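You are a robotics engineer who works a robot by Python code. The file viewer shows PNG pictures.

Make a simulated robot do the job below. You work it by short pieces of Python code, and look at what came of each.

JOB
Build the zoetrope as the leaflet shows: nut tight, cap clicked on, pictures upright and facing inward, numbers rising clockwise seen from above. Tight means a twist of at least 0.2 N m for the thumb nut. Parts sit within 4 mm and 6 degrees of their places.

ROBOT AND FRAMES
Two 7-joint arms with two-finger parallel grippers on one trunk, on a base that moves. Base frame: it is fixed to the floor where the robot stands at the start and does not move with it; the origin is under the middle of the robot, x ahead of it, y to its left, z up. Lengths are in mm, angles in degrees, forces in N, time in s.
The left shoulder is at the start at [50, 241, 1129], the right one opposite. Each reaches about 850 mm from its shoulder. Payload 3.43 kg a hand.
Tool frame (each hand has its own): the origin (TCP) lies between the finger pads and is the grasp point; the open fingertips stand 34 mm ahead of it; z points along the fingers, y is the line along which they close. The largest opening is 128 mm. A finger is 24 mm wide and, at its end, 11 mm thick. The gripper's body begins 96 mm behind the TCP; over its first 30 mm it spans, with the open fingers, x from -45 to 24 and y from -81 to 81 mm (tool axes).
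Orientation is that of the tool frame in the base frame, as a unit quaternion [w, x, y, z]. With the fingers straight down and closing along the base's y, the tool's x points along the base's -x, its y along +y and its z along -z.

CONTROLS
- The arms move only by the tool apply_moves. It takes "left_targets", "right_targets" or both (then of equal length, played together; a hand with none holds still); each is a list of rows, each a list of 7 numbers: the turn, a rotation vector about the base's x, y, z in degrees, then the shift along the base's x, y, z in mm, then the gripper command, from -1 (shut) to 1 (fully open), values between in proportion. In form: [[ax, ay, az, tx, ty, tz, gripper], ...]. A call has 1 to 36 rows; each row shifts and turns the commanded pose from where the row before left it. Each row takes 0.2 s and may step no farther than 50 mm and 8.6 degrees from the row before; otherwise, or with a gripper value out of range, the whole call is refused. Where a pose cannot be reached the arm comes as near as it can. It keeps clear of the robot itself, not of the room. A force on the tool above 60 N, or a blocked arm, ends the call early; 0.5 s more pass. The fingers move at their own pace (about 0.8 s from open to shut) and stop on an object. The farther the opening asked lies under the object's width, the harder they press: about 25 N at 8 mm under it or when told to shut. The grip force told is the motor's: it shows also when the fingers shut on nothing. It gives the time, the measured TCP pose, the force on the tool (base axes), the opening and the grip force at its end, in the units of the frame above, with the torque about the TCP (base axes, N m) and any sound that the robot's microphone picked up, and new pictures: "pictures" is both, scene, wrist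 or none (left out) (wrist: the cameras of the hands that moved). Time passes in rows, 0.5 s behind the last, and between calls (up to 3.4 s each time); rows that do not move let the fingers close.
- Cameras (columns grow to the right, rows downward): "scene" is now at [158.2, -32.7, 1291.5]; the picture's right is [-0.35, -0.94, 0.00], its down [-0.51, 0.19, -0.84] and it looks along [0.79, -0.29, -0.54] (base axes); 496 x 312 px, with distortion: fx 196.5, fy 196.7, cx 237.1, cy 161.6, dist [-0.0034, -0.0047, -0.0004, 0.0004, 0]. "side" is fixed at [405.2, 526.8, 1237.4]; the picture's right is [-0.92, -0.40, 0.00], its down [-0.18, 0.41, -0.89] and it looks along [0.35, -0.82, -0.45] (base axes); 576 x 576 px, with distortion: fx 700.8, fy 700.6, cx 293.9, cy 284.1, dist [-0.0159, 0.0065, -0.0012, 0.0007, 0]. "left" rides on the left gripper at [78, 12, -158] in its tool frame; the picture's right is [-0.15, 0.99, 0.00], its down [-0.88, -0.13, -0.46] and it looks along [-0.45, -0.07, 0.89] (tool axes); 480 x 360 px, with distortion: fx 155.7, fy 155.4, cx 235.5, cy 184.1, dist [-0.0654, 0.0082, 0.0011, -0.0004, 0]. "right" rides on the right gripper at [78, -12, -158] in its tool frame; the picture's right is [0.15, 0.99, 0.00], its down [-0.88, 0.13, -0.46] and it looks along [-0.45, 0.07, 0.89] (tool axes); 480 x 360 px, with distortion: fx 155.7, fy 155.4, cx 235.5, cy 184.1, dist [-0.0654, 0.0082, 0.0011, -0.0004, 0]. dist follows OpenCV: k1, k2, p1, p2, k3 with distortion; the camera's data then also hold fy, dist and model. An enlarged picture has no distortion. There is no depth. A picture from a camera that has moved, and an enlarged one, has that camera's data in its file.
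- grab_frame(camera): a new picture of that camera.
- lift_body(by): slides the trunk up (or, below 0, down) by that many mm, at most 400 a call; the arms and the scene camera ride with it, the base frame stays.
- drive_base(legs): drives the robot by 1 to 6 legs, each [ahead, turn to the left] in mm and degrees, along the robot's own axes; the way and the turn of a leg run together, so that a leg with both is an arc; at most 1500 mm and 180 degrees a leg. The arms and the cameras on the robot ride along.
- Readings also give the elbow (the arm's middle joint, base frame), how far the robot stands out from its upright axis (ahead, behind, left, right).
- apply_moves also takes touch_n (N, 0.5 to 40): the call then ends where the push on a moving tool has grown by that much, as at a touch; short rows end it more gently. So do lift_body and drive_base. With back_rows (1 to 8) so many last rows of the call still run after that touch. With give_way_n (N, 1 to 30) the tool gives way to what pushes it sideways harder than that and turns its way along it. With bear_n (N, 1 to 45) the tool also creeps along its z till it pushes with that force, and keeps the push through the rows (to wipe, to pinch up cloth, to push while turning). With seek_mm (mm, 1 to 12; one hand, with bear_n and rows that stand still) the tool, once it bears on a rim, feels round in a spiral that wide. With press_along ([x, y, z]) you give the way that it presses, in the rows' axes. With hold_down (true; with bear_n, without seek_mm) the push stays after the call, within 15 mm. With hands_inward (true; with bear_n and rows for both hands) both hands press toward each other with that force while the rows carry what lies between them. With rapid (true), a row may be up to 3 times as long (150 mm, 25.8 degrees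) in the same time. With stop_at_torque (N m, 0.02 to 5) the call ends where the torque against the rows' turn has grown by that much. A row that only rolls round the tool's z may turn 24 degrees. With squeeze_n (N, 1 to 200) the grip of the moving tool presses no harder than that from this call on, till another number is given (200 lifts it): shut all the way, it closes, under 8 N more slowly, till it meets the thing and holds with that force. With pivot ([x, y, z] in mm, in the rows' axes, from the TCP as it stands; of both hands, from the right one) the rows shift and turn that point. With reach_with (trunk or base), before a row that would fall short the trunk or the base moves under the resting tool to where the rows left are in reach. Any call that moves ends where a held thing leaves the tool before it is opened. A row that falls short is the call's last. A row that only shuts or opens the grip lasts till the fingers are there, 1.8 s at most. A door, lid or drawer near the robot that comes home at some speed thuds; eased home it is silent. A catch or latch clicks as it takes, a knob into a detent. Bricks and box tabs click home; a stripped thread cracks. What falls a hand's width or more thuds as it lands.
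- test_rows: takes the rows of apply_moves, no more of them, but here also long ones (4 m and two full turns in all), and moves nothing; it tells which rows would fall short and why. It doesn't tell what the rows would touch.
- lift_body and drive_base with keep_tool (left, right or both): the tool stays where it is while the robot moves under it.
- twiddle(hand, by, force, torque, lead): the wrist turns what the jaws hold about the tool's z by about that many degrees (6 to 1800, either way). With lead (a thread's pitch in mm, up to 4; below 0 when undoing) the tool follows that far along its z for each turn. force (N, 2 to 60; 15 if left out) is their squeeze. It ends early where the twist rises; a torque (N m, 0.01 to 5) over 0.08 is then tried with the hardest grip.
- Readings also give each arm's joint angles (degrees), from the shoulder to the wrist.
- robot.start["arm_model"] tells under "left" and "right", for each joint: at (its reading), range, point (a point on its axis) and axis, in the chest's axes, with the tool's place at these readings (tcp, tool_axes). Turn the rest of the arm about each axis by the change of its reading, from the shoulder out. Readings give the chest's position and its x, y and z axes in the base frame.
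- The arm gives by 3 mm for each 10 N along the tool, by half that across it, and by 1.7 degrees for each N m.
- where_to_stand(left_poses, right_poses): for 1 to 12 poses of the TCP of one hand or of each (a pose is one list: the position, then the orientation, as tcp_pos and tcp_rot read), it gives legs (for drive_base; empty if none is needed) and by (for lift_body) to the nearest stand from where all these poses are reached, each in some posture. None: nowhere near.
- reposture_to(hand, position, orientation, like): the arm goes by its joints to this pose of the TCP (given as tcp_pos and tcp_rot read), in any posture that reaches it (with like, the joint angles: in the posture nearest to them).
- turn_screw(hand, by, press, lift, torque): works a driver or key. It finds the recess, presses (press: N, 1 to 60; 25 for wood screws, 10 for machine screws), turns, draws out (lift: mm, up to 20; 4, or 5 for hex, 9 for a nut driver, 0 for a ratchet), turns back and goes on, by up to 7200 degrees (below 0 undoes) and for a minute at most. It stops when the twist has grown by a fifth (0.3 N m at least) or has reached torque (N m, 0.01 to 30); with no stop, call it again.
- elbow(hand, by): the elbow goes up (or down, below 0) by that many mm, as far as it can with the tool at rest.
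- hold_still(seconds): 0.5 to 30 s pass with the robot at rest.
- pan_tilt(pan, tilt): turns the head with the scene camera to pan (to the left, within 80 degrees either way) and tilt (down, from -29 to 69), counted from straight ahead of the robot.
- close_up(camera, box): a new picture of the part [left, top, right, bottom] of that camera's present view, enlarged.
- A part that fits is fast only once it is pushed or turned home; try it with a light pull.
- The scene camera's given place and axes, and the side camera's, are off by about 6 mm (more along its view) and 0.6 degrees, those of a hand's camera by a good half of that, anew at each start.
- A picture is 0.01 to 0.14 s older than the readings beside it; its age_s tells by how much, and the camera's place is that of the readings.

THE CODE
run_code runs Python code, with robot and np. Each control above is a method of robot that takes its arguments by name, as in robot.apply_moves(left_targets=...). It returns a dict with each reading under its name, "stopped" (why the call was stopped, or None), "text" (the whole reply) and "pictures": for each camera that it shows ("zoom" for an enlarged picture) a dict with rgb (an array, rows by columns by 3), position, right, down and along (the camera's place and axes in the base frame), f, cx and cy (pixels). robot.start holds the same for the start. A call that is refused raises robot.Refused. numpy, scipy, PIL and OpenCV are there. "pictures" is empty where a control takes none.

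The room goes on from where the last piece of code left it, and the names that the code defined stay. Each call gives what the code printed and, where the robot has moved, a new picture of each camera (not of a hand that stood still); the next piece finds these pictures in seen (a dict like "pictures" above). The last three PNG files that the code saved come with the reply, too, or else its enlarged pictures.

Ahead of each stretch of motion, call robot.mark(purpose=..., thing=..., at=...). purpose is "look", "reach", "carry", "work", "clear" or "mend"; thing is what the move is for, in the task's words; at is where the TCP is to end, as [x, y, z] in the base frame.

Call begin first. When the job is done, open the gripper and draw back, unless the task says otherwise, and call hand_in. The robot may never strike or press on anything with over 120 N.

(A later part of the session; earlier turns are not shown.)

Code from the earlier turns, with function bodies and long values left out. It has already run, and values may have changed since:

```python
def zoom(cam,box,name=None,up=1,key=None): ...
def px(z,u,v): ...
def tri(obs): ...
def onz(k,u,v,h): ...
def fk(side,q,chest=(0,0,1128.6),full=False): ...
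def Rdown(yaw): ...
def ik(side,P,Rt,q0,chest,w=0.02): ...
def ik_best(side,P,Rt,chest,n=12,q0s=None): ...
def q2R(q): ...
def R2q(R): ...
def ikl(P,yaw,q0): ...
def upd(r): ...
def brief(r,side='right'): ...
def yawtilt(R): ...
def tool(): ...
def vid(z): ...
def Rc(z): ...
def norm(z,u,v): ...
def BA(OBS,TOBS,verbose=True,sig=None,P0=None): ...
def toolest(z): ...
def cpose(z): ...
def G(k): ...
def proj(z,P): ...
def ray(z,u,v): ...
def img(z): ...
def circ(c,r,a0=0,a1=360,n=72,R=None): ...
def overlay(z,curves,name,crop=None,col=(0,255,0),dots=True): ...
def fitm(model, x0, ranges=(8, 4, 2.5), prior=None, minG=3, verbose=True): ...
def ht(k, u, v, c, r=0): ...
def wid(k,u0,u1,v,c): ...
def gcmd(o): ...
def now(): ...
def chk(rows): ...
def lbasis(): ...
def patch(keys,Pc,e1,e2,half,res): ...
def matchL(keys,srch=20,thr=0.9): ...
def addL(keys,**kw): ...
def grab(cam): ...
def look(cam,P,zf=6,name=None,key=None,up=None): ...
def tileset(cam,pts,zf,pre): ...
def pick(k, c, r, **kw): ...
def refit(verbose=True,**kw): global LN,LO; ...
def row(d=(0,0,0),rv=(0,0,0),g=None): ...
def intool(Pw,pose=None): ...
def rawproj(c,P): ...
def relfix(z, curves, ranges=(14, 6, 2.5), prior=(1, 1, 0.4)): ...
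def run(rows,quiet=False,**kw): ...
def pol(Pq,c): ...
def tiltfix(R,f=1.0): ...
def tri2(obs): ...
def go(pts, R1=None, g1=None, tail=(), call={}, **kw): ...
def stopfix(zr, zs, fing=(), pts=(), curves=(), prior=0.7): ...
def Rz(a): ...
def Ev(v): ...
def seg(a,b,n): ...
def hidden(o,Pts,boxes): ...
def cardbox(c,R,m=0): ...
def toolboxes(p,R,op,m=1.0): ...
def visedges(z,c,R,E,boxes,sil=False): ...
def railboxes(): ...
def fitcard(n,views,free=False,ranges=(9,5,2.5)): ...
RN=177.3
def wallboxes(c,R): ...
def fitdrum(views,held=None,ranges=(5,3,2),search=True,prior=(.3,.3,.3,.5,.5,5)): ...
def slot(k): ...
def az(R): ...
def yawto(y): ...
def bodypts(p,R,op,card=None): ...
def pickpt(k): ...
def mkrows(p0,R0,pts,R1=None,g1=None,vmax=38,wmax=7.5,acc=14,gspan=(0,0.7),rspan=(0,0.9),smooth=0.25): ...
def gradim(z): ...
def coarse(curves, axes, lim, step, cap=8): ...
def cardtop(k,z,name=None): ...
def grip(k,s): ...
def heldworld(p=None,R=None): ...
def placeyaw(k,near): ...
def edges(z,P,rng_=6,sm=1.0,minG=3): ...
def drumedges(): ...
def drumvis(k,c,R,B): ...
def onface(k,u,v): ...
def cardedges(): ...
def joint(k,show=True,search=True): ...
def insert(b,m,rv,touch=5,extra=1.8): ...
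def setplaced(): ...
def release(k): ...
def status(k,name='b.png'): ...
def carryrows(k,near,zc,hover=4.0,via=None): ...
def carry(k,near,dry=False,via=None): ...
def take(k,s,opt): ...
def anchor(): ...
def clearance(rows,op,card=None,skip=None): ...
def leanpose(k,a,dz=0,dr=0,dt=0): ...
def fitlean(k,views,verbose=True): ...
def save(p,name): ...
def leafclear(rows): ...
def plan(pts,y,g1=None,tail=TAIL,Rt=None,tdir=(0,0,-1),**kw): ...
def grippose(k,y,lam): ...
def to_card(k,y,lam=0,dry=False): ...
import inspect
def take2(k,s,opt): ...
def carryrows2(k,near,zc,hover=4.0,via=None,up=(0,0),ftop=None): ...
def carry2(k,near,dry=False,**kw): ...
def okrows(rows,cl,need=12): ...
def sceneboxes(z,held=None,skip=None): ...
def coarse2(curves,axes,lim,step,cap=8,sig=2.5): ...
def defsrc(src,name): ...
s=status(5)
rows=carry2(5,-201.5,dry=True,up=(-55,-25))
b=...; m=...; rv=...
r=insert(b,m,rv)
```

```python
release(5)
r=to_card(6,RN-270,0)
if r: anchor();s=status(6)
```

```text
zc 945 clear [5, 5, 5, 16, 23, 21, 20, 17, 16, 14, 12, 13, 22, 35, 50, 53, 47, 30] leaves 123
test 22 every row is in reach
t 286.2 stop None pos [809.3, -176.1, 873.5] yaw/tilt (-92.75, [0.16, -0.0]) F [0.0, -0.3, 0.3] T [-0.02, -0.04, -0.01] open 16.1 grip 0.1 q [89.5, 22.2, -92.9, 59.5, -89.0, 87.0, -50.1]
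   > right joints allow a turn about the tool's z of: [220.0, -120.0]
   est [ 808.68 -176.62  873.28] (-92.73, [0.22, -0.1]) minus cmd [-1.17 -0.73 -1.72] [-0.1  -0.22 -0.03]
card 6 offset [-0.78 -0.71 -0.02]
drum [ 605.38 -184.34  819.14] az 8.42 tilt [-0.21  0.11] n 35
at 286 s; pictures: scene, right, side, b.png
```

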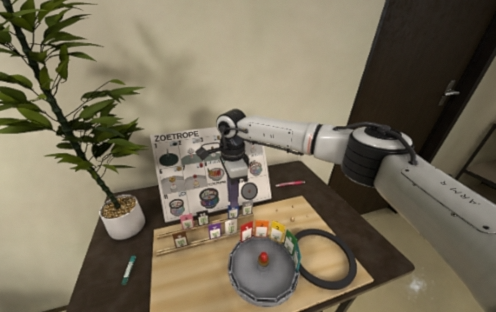

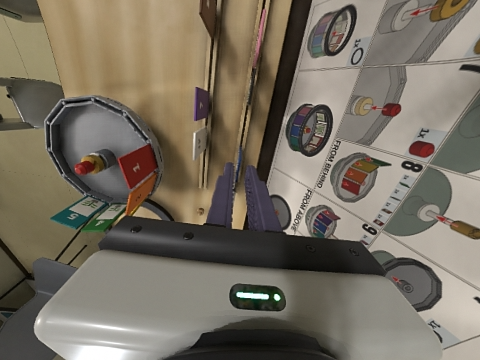

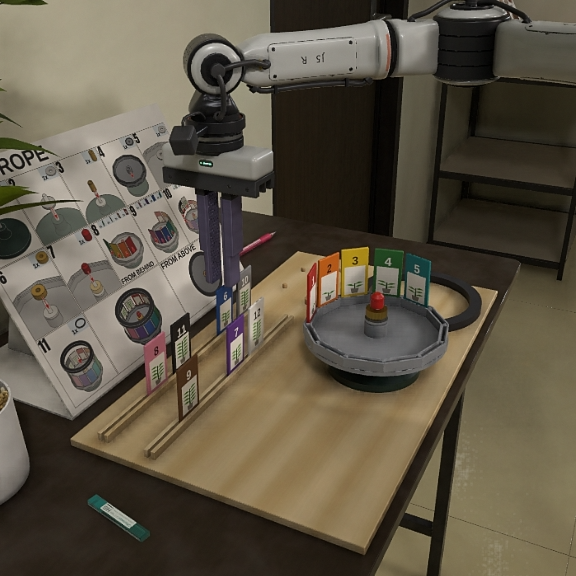

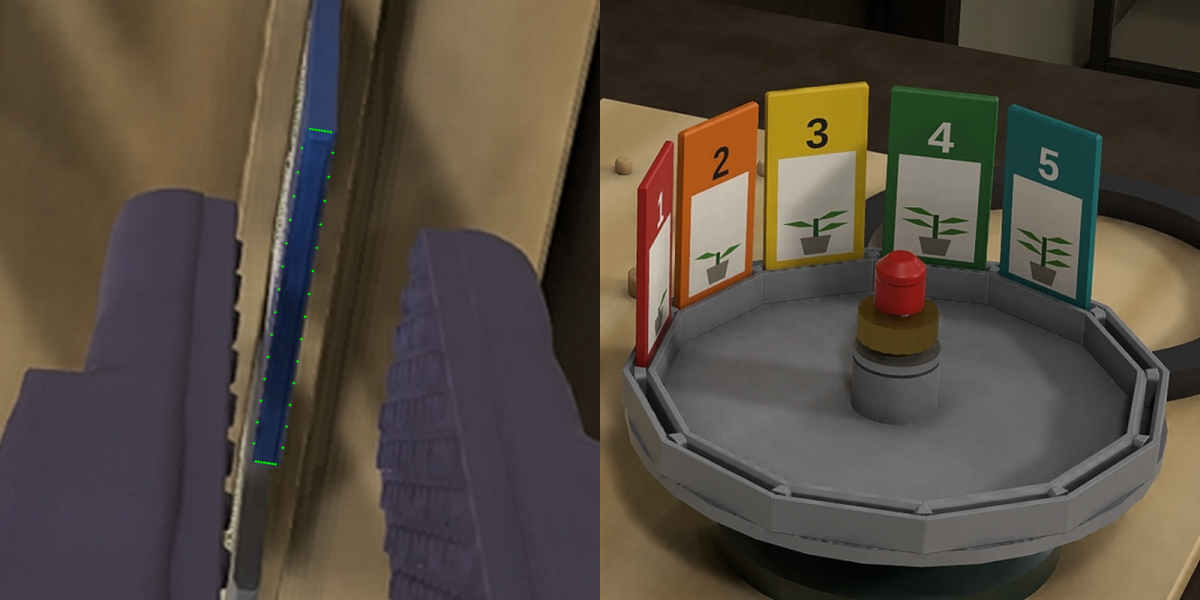

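```python
r=take2(6,s,'A')
r=carry2(6,-231.5)
if isinstance(r,dict): b,m,rv=joint(6)
```

```text
pick shift [0.39 0.02 0.  ] 35.8 [0.06 0.13 0.02]
t 287.9 stop None pos [810.1, -176.6, 837.9] yaw/tilt (-92.75, [0.24, -0.09]) F [1.9, -0.6, 0.2] T [-0.05, -0.11, -0.04] open 2.0 grip 25.3 q [86.2, 21.6, -93.8, 58.5, -90.5, 83.6, -50.4]
   > right joints allow a turn about the tool's z of: [220.0, -120.0]
   est [ 809.46 -176.61  837.65] (-92.78, [0.23, -0.08]) minus cmd [-0.77 -0.74 -1.57] [-0.14 -0.37 -0.1 ]
held [-0.24  0.   40.82]
yaw -231.6 zc 990 clear [13, 13, 13, 13, 17, 38, 55, 65, 69, 55, 39, 27, 20, 20, 21, 22, 24, 31, 37, 40, 36, 31, 20, 6, 6, 6, 6, 6, 5, 4] leaves 123
test 30 every row is in reach
t 294.0 stop None pos [542.0, -232.9, 901.4] yaw/tilt (128.3, [-0.15, -0.31]) F [-0.1, -0.1, -0.6] T [0.0, -0.01, 0.03] open 2.0 grip 24.8 q [99.3, 62.1, -98.3, 133.1, -86.9, 87.3, 122.1]
   > right joints allow a turn about the tool's z of: [50.0, -290.0]
   est [ 542.16 -232.17  902.05] (128.32, [-0.17, -0.42]) minus cmd [-0.55  2.    0.21] [-0.31  0.38 -0.1 ]
drum [ 605.34 -184.4   818.93] az 8.4 tilt [-0.02  0.01] n 34
coarse [ 0.6 -0.9 -0. ] 2.4
drum [ 605.3  -184.3   819.03] az 8.32 tilt [-0.    0.01] | tool d [ 0.39 -0.81 -0.59] | held [ 0.38 -0.07 39.39] [ 0.01  0.06 -0.01] | med 0.24
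card foot in slot frame (inward, along, up) [ 0.12 -0.01  5.03] turn needed [ 0.45 -0.12 -0.01]
at 294 s; pictures: scene, right, side, a.png
```

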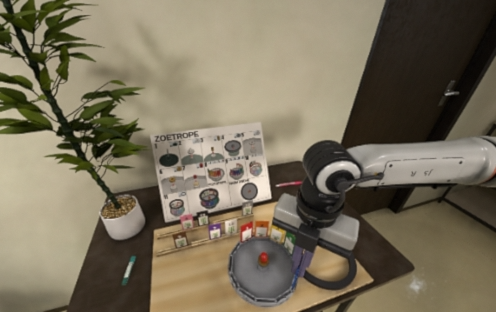

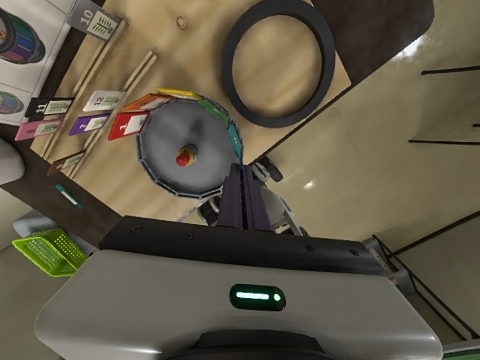

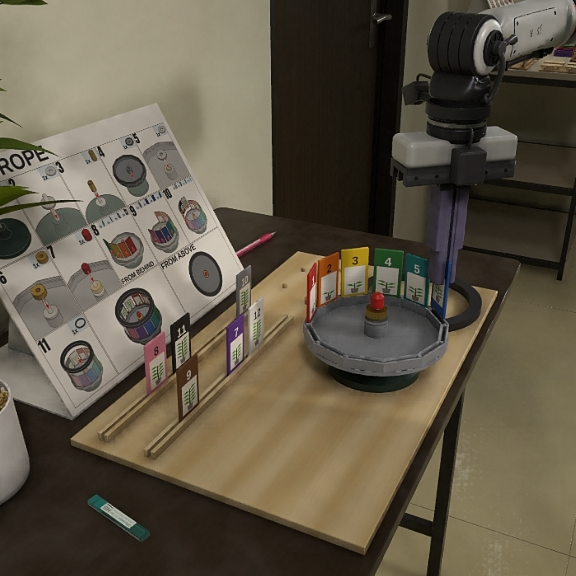

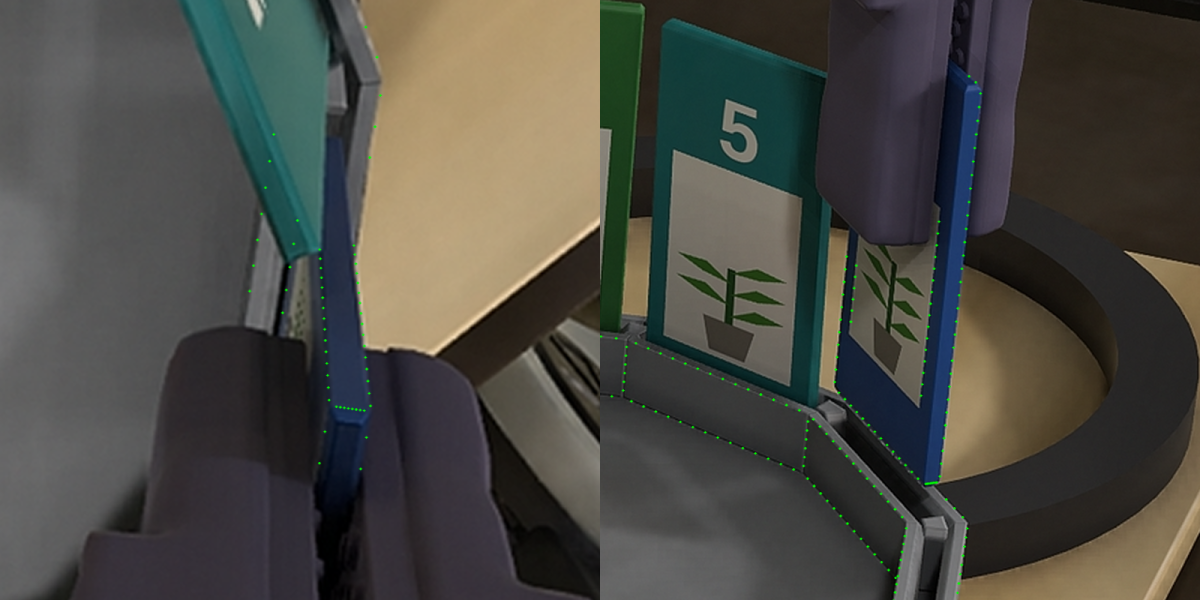

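```python
look('right',[592,-365,765],2.6,None,'ring_r2')
r=insert(b,m,rv)
look('side',m+[0,0,30],5,'a.png','c_s2')
```

```text
t 296.3 stop None pos [542.9, -234.1, 883.7] yaw/tilt (128.41, [0.15, 0.31]) F [0.5, 0.8, 1.6] T [0.04, 0.02, 0.01] open 2.0 grip 24.5 q [96.6, 62.8, -99.7, 133.3, -90.4, 85.0, 121.8]
   > right joints allow a turn about the tool's z of: [50.0, -290.0]
   est [ 541.84 -233.15  884.09] (128.27, [0.05, 0.15]) minus cmd [-0.67  1.45  1.08] [-0.02  0.23 -0.15]
went down 17.4 of 17.0
at 296 s; pictures: scene, right, side, a.png
```

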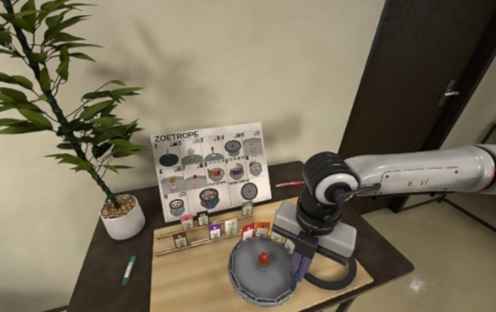

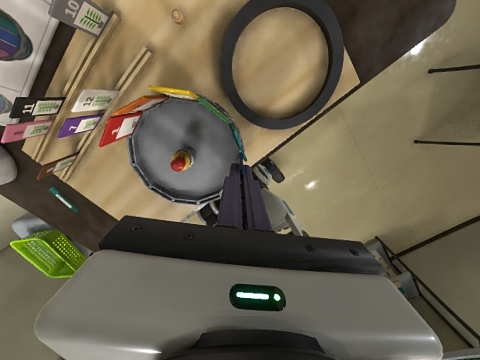

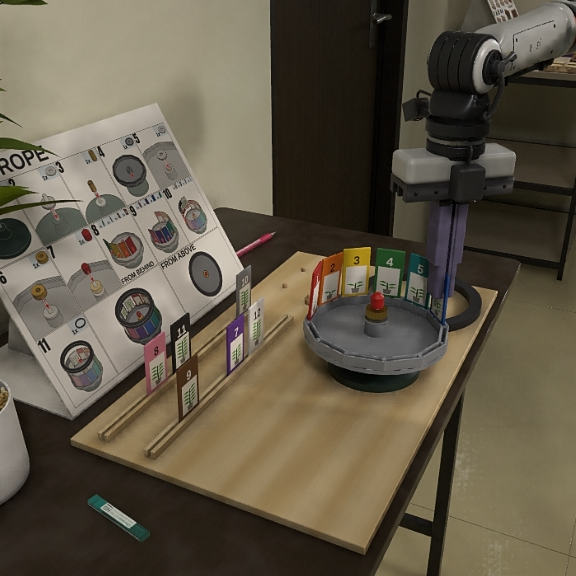

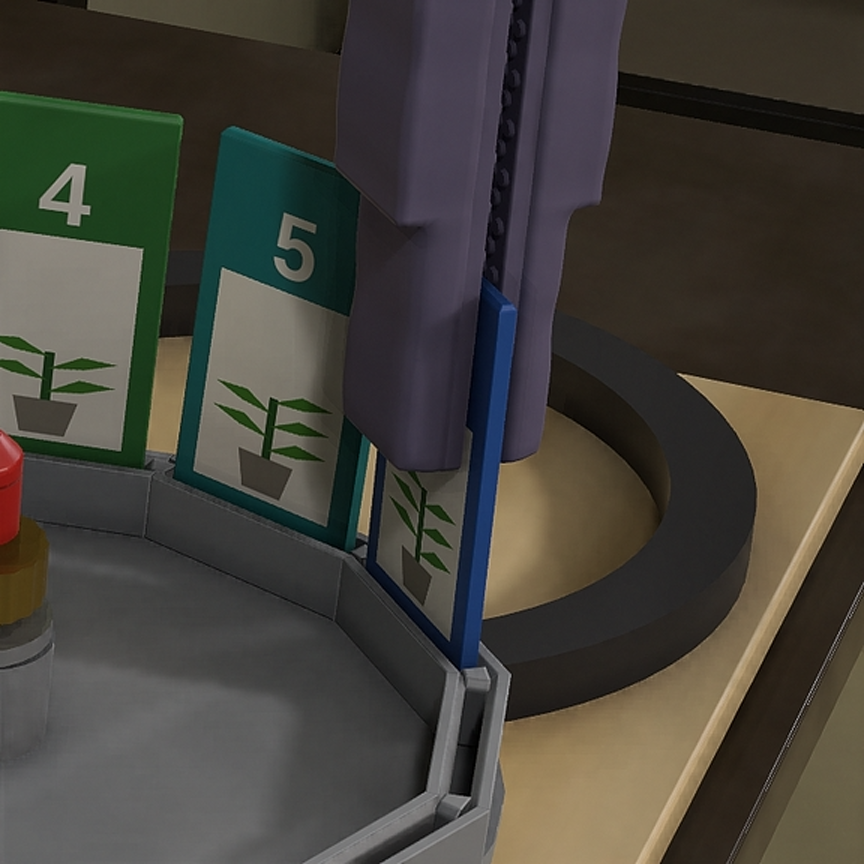

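```python
release(6)
r=to_card(7,RN-270,0)
if r: anchor();s=status(7)
```

```text
zc 945 clear [6, 6, 6, 16, 25, 26, 33, 43, 42, 40, 28, 16, 13, 11, 11, 20, 33, 44, 45, 30] leaves 74
test 24 every row is in reach
t 302.2 stop None pos [754.4, -97.2, 875.6] yaw/tilt (-92.92, [0.0, 0.0]) F [0.1, -0.5, -0.4] T [0.01, 0.0, -0.03] open 15.9 grip 0.0 q [90.6, 19.8, -94.5, 74.3, -88.3, 86.0, -32.9]
   > right joints allow a turn about the tool's z of: [200.0, -130.0]
   est [753.17 -97.65 875.52] (-92.88, [0.11, 0.01]) minus cmd [-0.44  1.64  0.52] [ 0.01 -0.11 -0.18]
card 7 offset [-0.31 -0.14 -0.01]
drum [ 605.46 -184.87  818.68] az 8.52 tilt [-0.03  0.  ] n 34
at 302 s; pictures: scene, right, side, b.png
```

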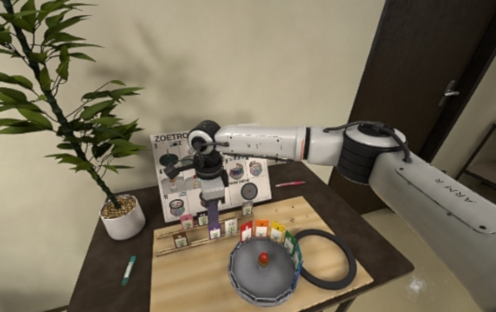

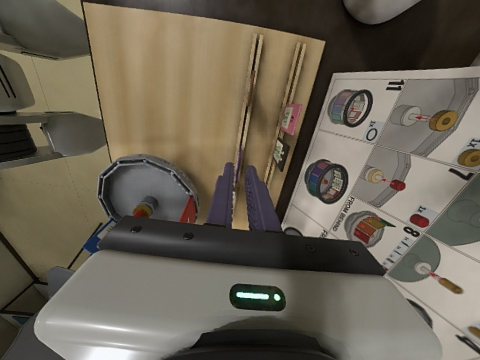

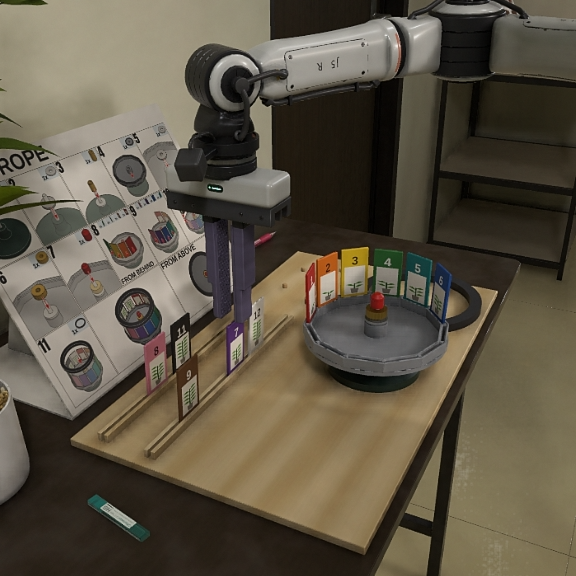

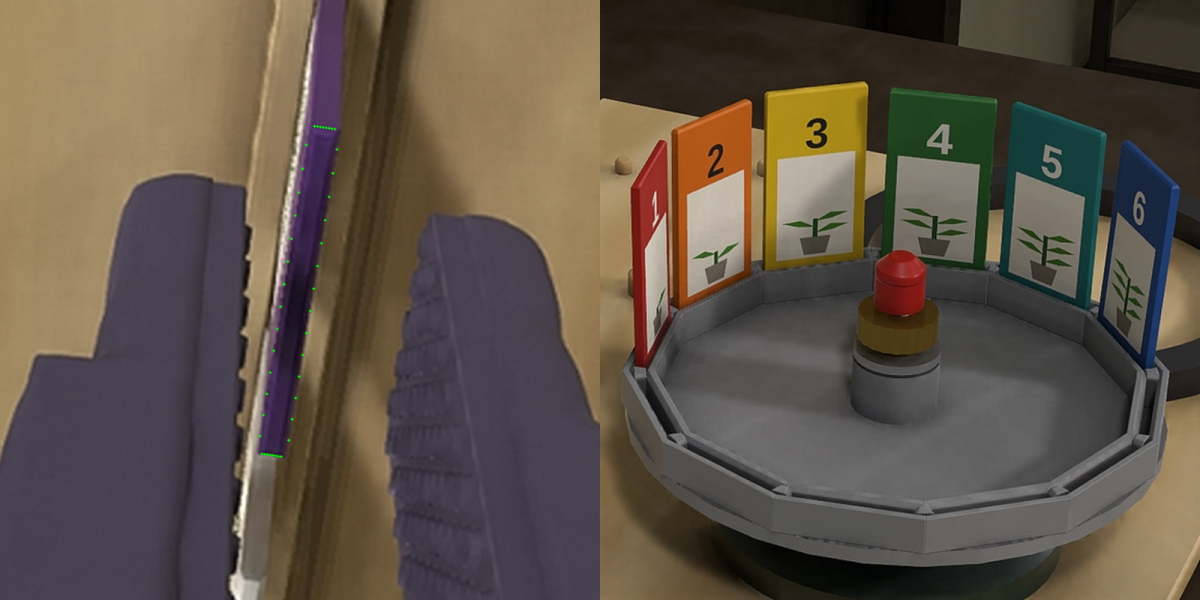

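```python
r=take2(7,s,'A')
r=carry2(7,-261.5)
if isinstance(r,dict): b,m,rv=joint(7)
```

```text
pick shift [ 0.13 -1.78  0.  ] 38.0 [-0.01  0.06  0.11]
t 303.9 stop None pos [754.6, -99.9, 836.9] yaw/tilt (-92.92, [0.0, 0.0]) F [0.2, -0.4, -0.3] T [-0.01, -0.04, 0.04] open 1.9 grip 25.2 q [87.1, 19.7, -96.0, 73.5, -90.7, 82.4, -33.3]
   > right joints allow a turn about the tool's z of: [200.0, -130.0]
   est [754.06 -99.65 836.98] (-92.86, [0.15, 0.06]) minus cmd [0.33 1.41 0.01] [ 0.07 -0.21 -0.27]
held [ 0.62  0.   39.68]
yaw -261.5 zc 980 clear [14, 14, 14, 14, 15, 32, 44, 52, 43, 32, 25, 22, 23, 24, 20, 20, 23, 32, 38, 37, 38, 38, 39, 41, 29, 17, 6, 6, 6, 6, 6, 5, 4] leaves 76
test 33 every row is in reach
t 310.8 stop None pos [525.7, -195.8, 899.0] yaw/tilt (98.28, [-0.15, -0.17]) F [-0.2, -0.2, -0.5] T [-0.02, -0.01, 0.0] open 1.8 grip 24.5 q [104.5, 54.8, -104.2, 135.8, -85.7, 82.7, 161.2]
   > right joints allow a turn about the tool's z of: [10.0, -330.0]
   est [ 524.78 -195.47  899.34] (98.21, [-0.18, -0.11]) minus cmd [-1.46  0.63 -0.98] [-0.11  0.2  -0.31]
drum [ 605.42 -184.6   818.84] az 8.54 tilt [-0.04  0.  ] n 33
coarse [ 0.9 -1.5 -0.6] 2.38
drum [ 605.45 -184.57  818.87] az 8.43 tilt [-0.04  0.05] | tool d [ 0.88 -1.51 -0.55] | held [ 0.62 -0.08 38.6 ] [ 0.01 -0.02 -0.  ] | med 0.24
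card foot in slot frame (inward, along, up) [-0.92 -1.3   3.37] turn needed [ 0.04 -0.21  0.22]
at 311 s; pictures: scene, right, side, a.png
```

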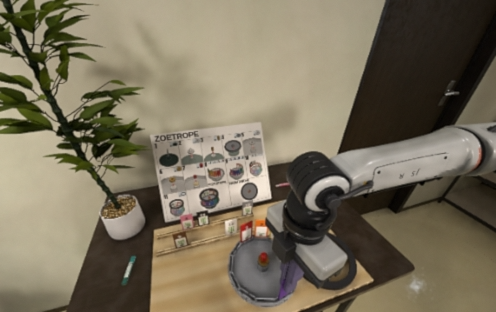

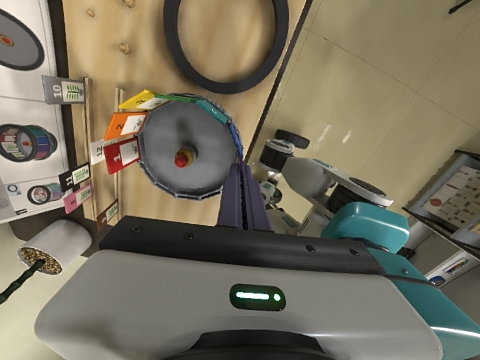

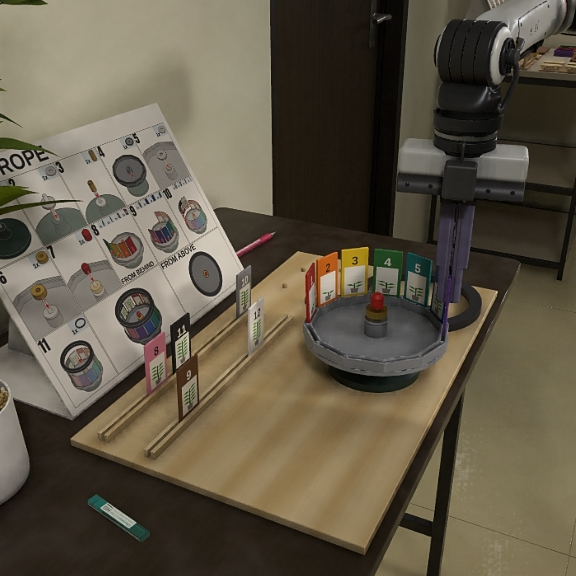

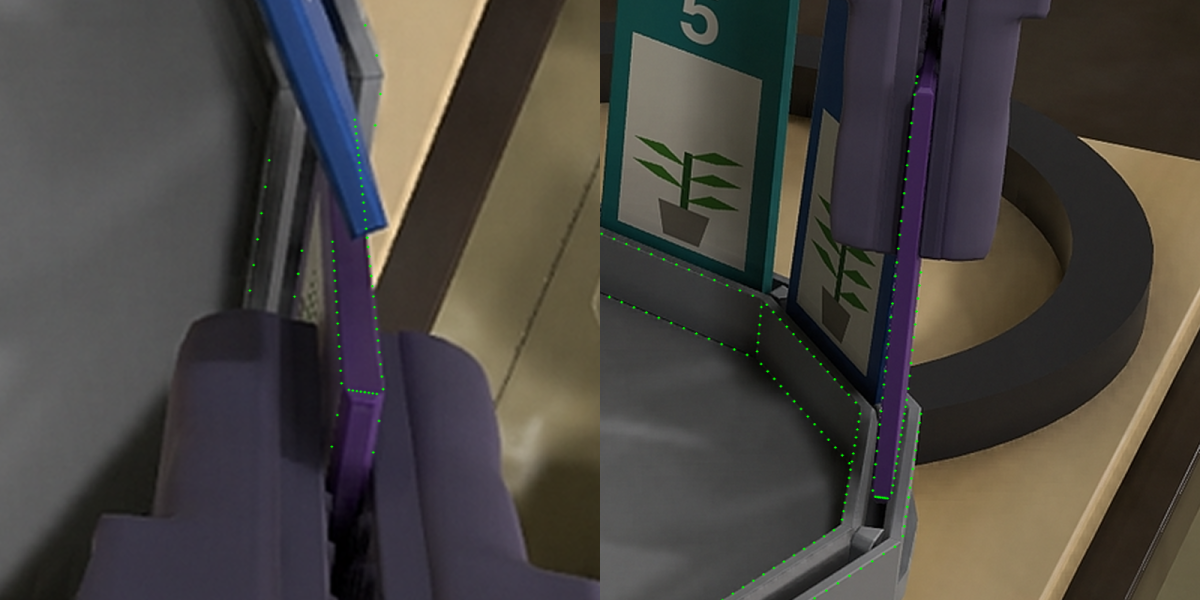

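```python
r=insert(b,m,rv)
look('side',m+[0,0,30],5,'a.png','c_s2')
```

```text
t 313.1 stop None pos [526.0, -193.5, 883.3] yaw/tilt (98.03, [-0.15, -0.17]) F [-0.3, 0.1, 1.7] T [-0.01, -0.02, 0.0] open 1.8 grip 25.2 q [102.1, 54.1, -105.6, 135.5, -89.0, 81.1, 162.1]
   > right joints allow a turn about the tool's z of: [10.0, -330.0]
   est [ 525.47 -193.22  882.99] (98.1, [-0.23, -0.19]) minus cmd [-1.31  1.5  -0.16] [-0.21  0.38 -0.6 ]
went down 15.8 of 15.4
at 313 s; pictures: scene, right, side, a.png
```

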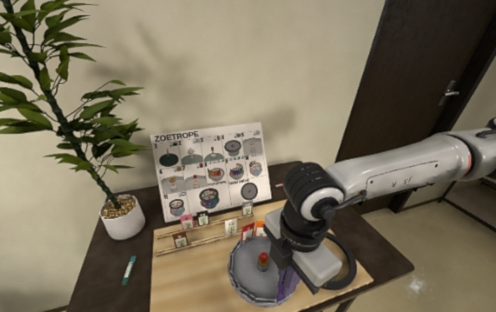

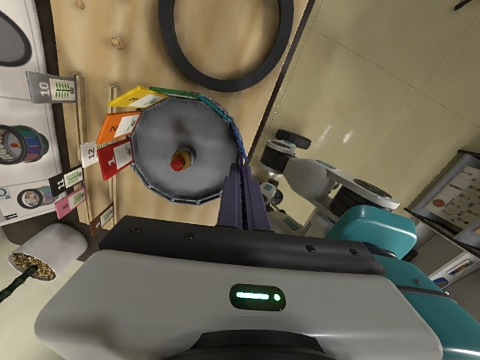

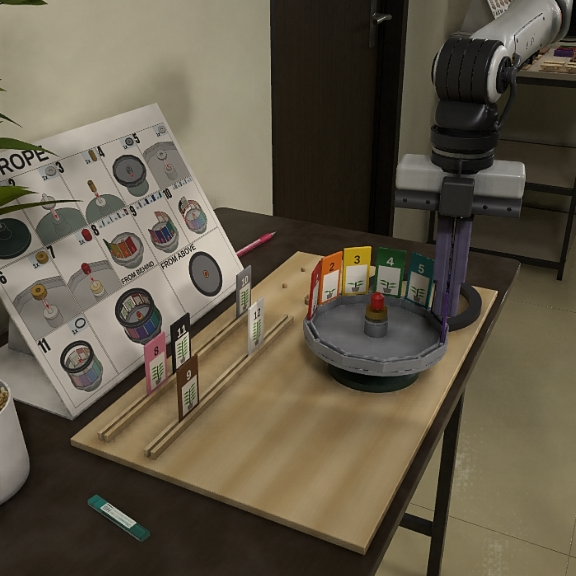

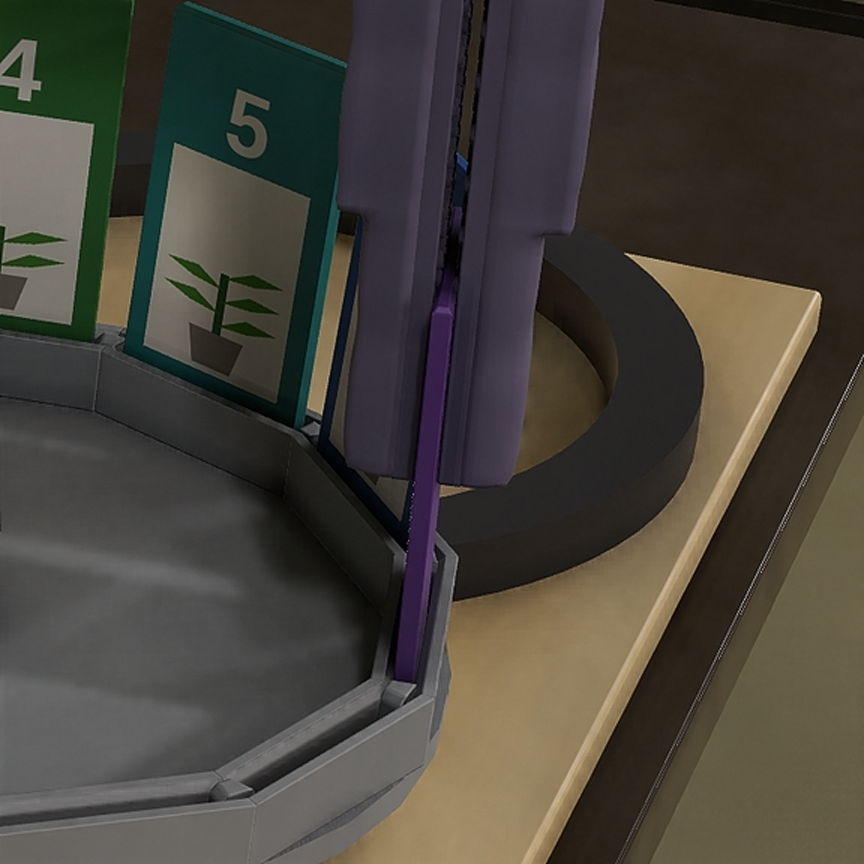

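```python
release(7)
for lam in (0,-6,-12):
    print('lam',lam);to_card(8,RN-450,lam,dry=True)
```

```text
lam 0
zc 940 clear [6, 6, 5, 12, 25, 40, 27, 28, 43, 64, 51, 46, 29] leaves 22
test 17 every row is in reach
NOT RUN
lam -6
zc 940 clear [6, 6, 5, 12, 24, 40, 25, 25, 39, 60, 50, 45, 28] leaves 47
test 17 every row is in reach
NOT RUN
lam -12
zc 940 clear [6, 6, 5, 15, 29, 36, 22, 28, 46, 53, 45, 30] leaves 66
test 16 every row is in reach
NOT RUN
at 314 s; pictures: scene, right, side, 699_zoom.png
```

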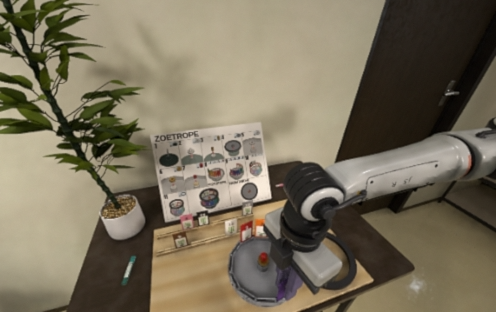

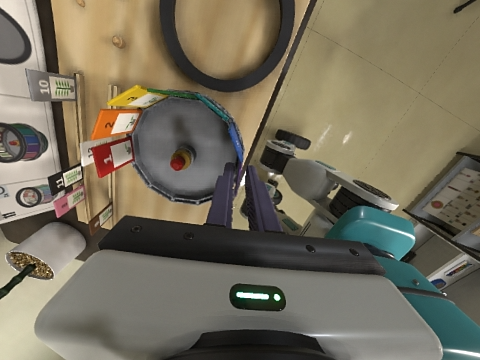

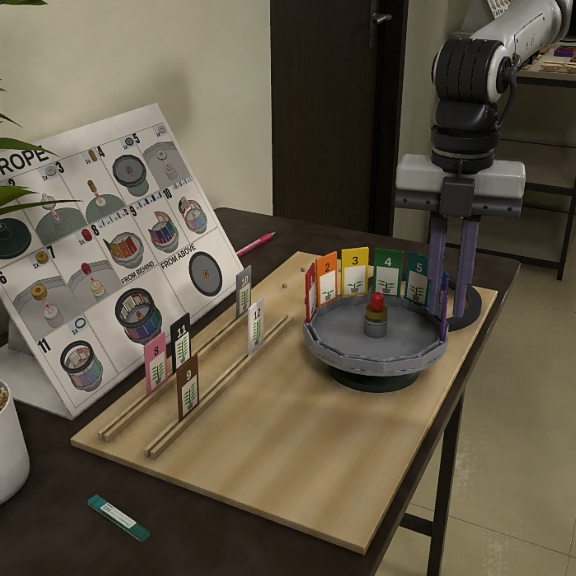

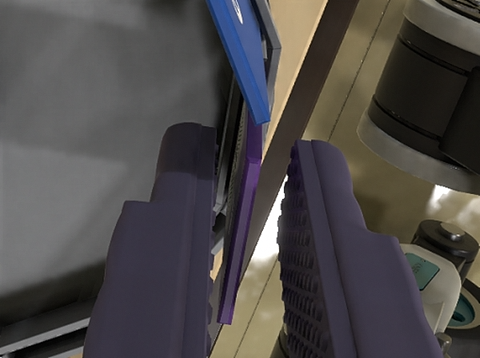

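```python
r=to_card(8,RN-450,-6)
if r: anchor();s=status(8)
```

```text
zc 940 clear [6, 6, 5, 12, 24, 40, 25, 25, 39, 60, 50, 45, 28] leaves 47
test 17 every row is in reach
t 317.7 stop None pos [816.1, -32.6, 874.9] yaw/tilt (87.08, [0.23, 5.74]) F [0.2, 0.9, -0.3] T [-0.01, 0.02, 0.03] open 15.9 grip 0.0 q [91.6, 1.9, -99.4, 42.5, -77.6, 81.0, 132.3]
   > right joints allow a turn about the tool's z of: [40.0, -300.0]
   est [816.01 -31.47 874.87] (87.13, [0.19, 5.73]) minus cmd [-0.61  1.04 -1.  ] [-0.25  0.1  -0.17]
card 8 offset [-1.02  0.65 -0.03]
drum [ 605.48 -184.5   818.92] az 8.34 tilt [-0.06  0.  ] n 34
at 318 s; pictures: scene, right, side, b.png
```

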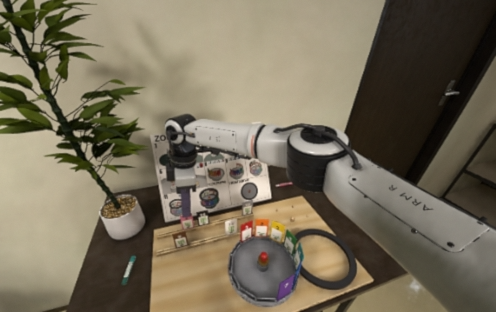

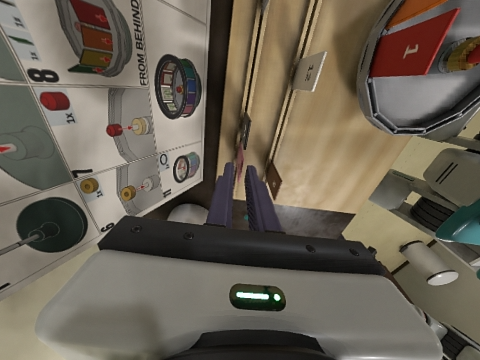

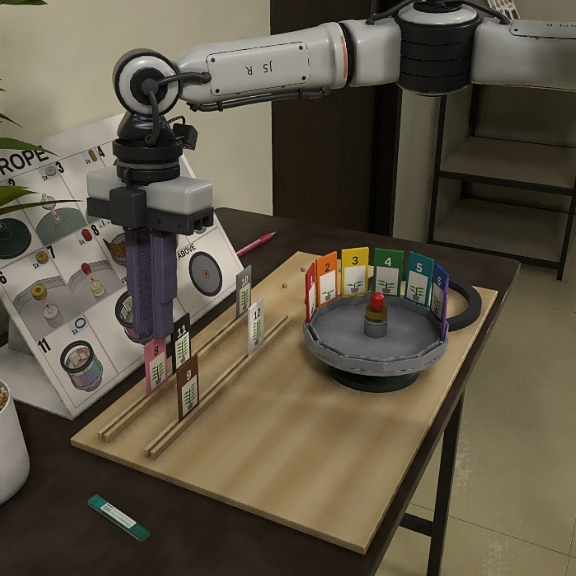

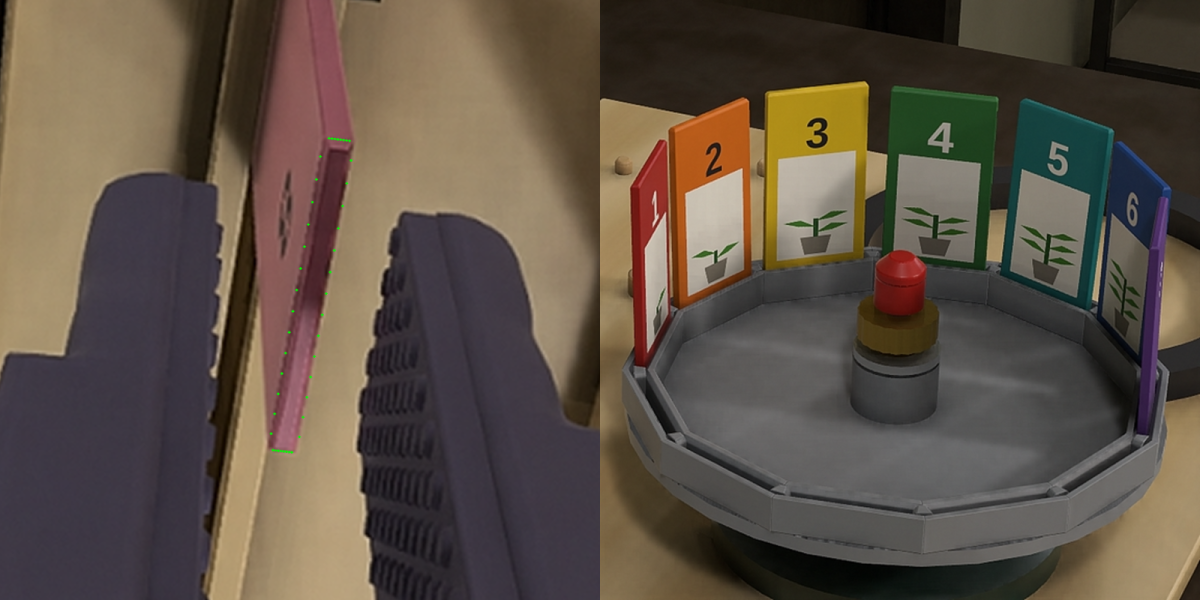

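```python
r=take2(8,s,'B')
r=carry2(8,-111.5)
if isinstance(r,dict): b,m,rv=joint(8)
```

```text
pick shift [-0.41 -0.29 -0.03] 36.9 [ 0.15 -0.06  0.1 ]
t 319.6 stop None pos [817.1, -27.8, 838.8] yaw/tilt (87.24, [0.63, 6.13]) F [2.7, -0.3, 0.3] T [-0.01, -0.17, 0.01] open 1.9 grip 24.8 q [88.1, 1.0, -100.4, 41.5, -79.0, 77.4, 132.0]
   > right joints allow a turn about the tool's z of: [40.0, -300.0]
   est [816.6  -27.11 839.68] (87.21, [0.57, 6.09]) minus cmd [0.21 1.83 0.57] [-0.04 -0.21 -0.21]
held [ 2.34  0.   42.19]
yaw -111.7 zc 935 clear [14, 14, 14, 14, 14, 22, 28, 30, 29, 34, 45, 59, 60, 57, 48, 42, 41, 40, 40, 40, 35, 35, 34, 20, 7, 6, 6, 6, 5, 4] leaves 31
test 30 every row is in reach
t 325.7 stop None pos [530.3, -153.7, 902.5] yaw/tilt (-111.79, [-1.96, -5.47]) F [-1.1, -0.1, 0.4] T [0.02, -0.01, 0.0] open 2.1 grip 25.2 q [95.6, 40.9, -93.7, 129.4, -84.9, 92.9, 19.9]
   > right joints allow a turn about the tool's z of: [150.0, -190.0]
   est [ 530.   -154.18  901.52] (-111.82, [-1.96, -5.55]) minus cmd [-1.85 -1.14 -1.53] [ 0.02 -0.21 -0.15]
drum [ 605.41 -184.37  818.99] az 8.37 tilt [-0.09  0.02] n 30
coarse [ 0.9 -0.6 -0.6] 2.35
drum [ 605.37 -184.28  819.06] az 8.31 tilt [-0.07  0.05] | tool d [ 0.64 -0.41 -0.37] | held [ 2.09 -0.02 40.55] [0.11 0.63 0.  ] | med 0.26
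card foot in slot frame (inward, along, up) [-0.17 -1.62  3.64] turn needed [-0.69  0.33  0.13]
at 326 s; pictures: scene, right, side, a.png
```

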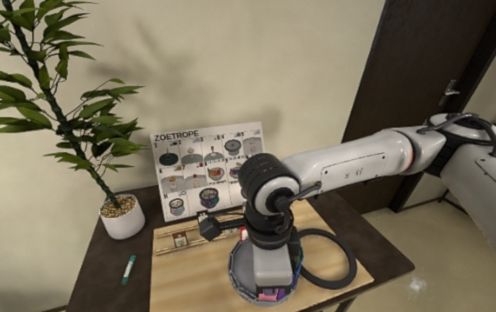

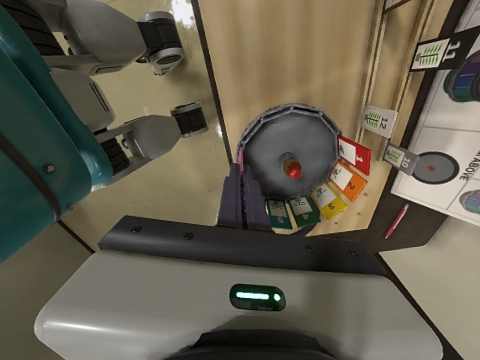

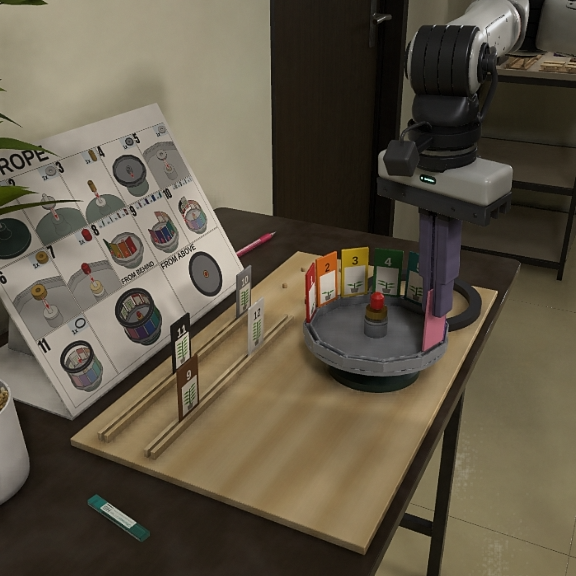

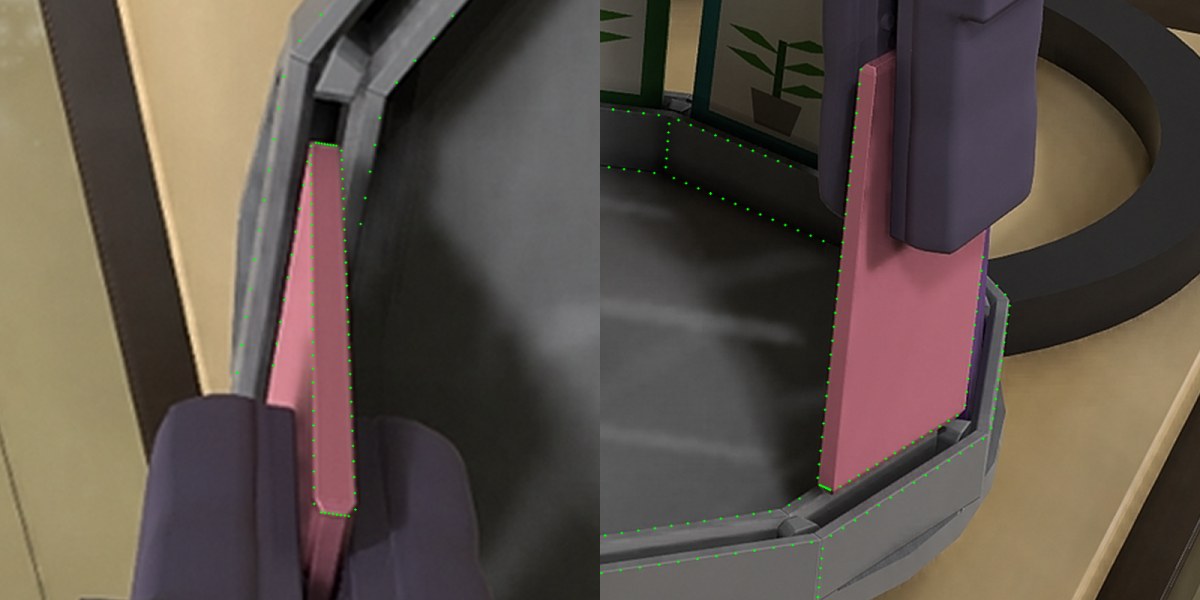

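```python
r=insert(b,m,rv)
look('side',m+[0,0,30],5,'a.png','c_s2')
```

```text
t 328.0 stop None pos [531.7, -152.2, 884.7] yaw/tilt (-111.79, [-2.37, -5.89]) F [-0.9, 0.9, 2.2] T [0.05, 0.1, -0.06] open 2.1 grip 24.7 q [93.5, 39.9, -95.4, 128.5, -87.6, 91.9, 20.0]
   > right joints allow a turn about the tool's z of: [150.0, -190.0]
   est [ 531.98 -153.08  884.33] (-111.86, [-2.32, -5.89]) minus cmd [-0.89 -2.04 -1.27] [ 0.08 -0.04 -0.31]
went down 16.8 of 15.6
at 328 s; pictures: scene, right, side, a.png
```

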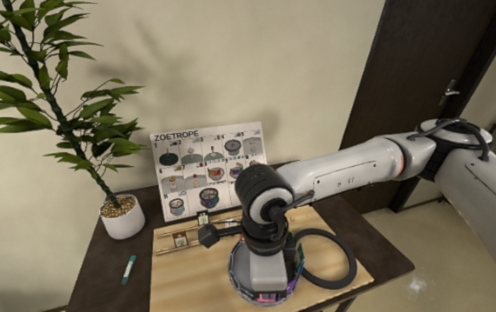

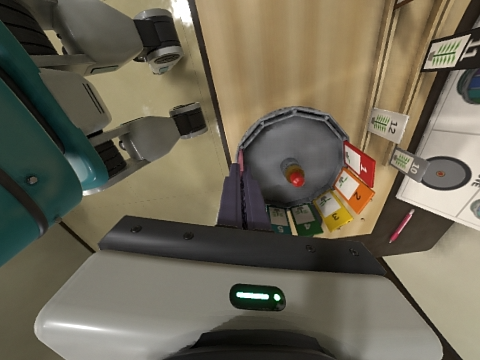

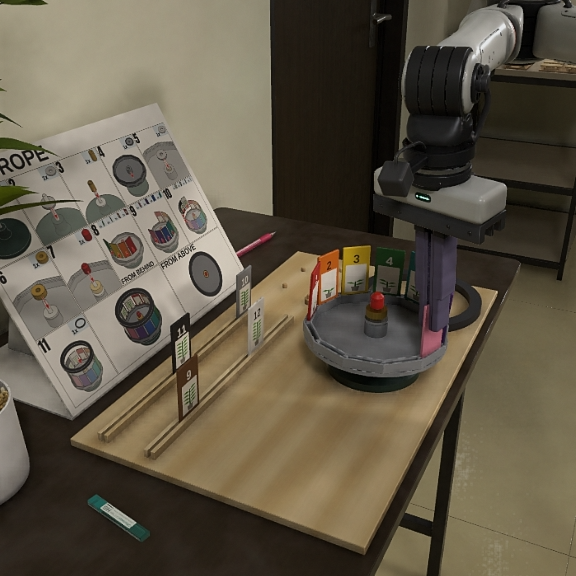

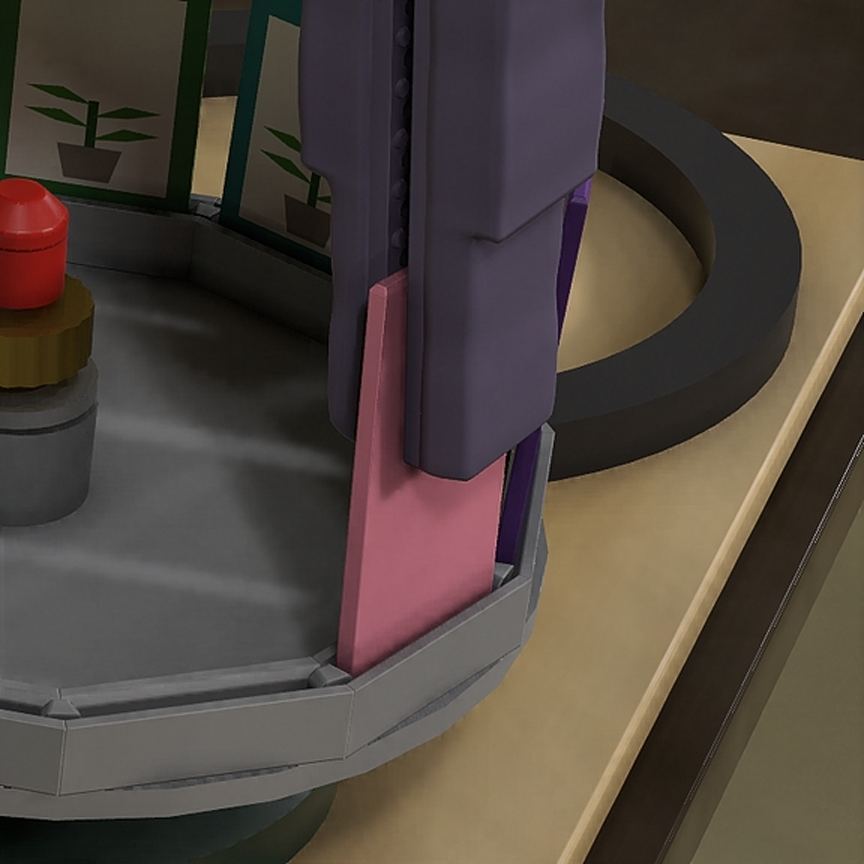

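```python
release(8)
defsrc(inspect.getsource(to_card).replace("lc<10","lc<20"),'<tc2>')
r=to_card(9,RN-270,0)
if not r: r=to_card(9,RN-270,6)
if r: anchor();s=status(9)
```

```text
zc 935 clear [6, 6, 5, 12, 17, 48, 63, 71, 48, 42, 29] leaves 27
test 15 every row is in reach
t 332.2 stop None pos [759.2, -0.4, 873.3] yaw/tilt (-93.08, [0.24, -0.25]) F [-0.1, 0.1, -0.5] T [-0.01, -0.01, -0.03] open 16.0 grip 0.0 q [89.4, 2.8, -92.7, 59.3, -89.4, 87.4, -30.7]
   > right joints allow a turn about the tool's z of: [200.0, -140.0]
   est [757.97  -1.46 873.09] (-93.09, [0.21, -0.13]) minus cmd [-0.34 -1.96 -1.91] [-0.12 -0.21 -0.39]
card 9 offset [-0.04 -0.9   0.  ]
drum [ 605.44 -184.69  818.91] az 8.54 tilt [-0.05  0.  ] n 30
at 332 s; pictures: scene, right, side, b.png
```

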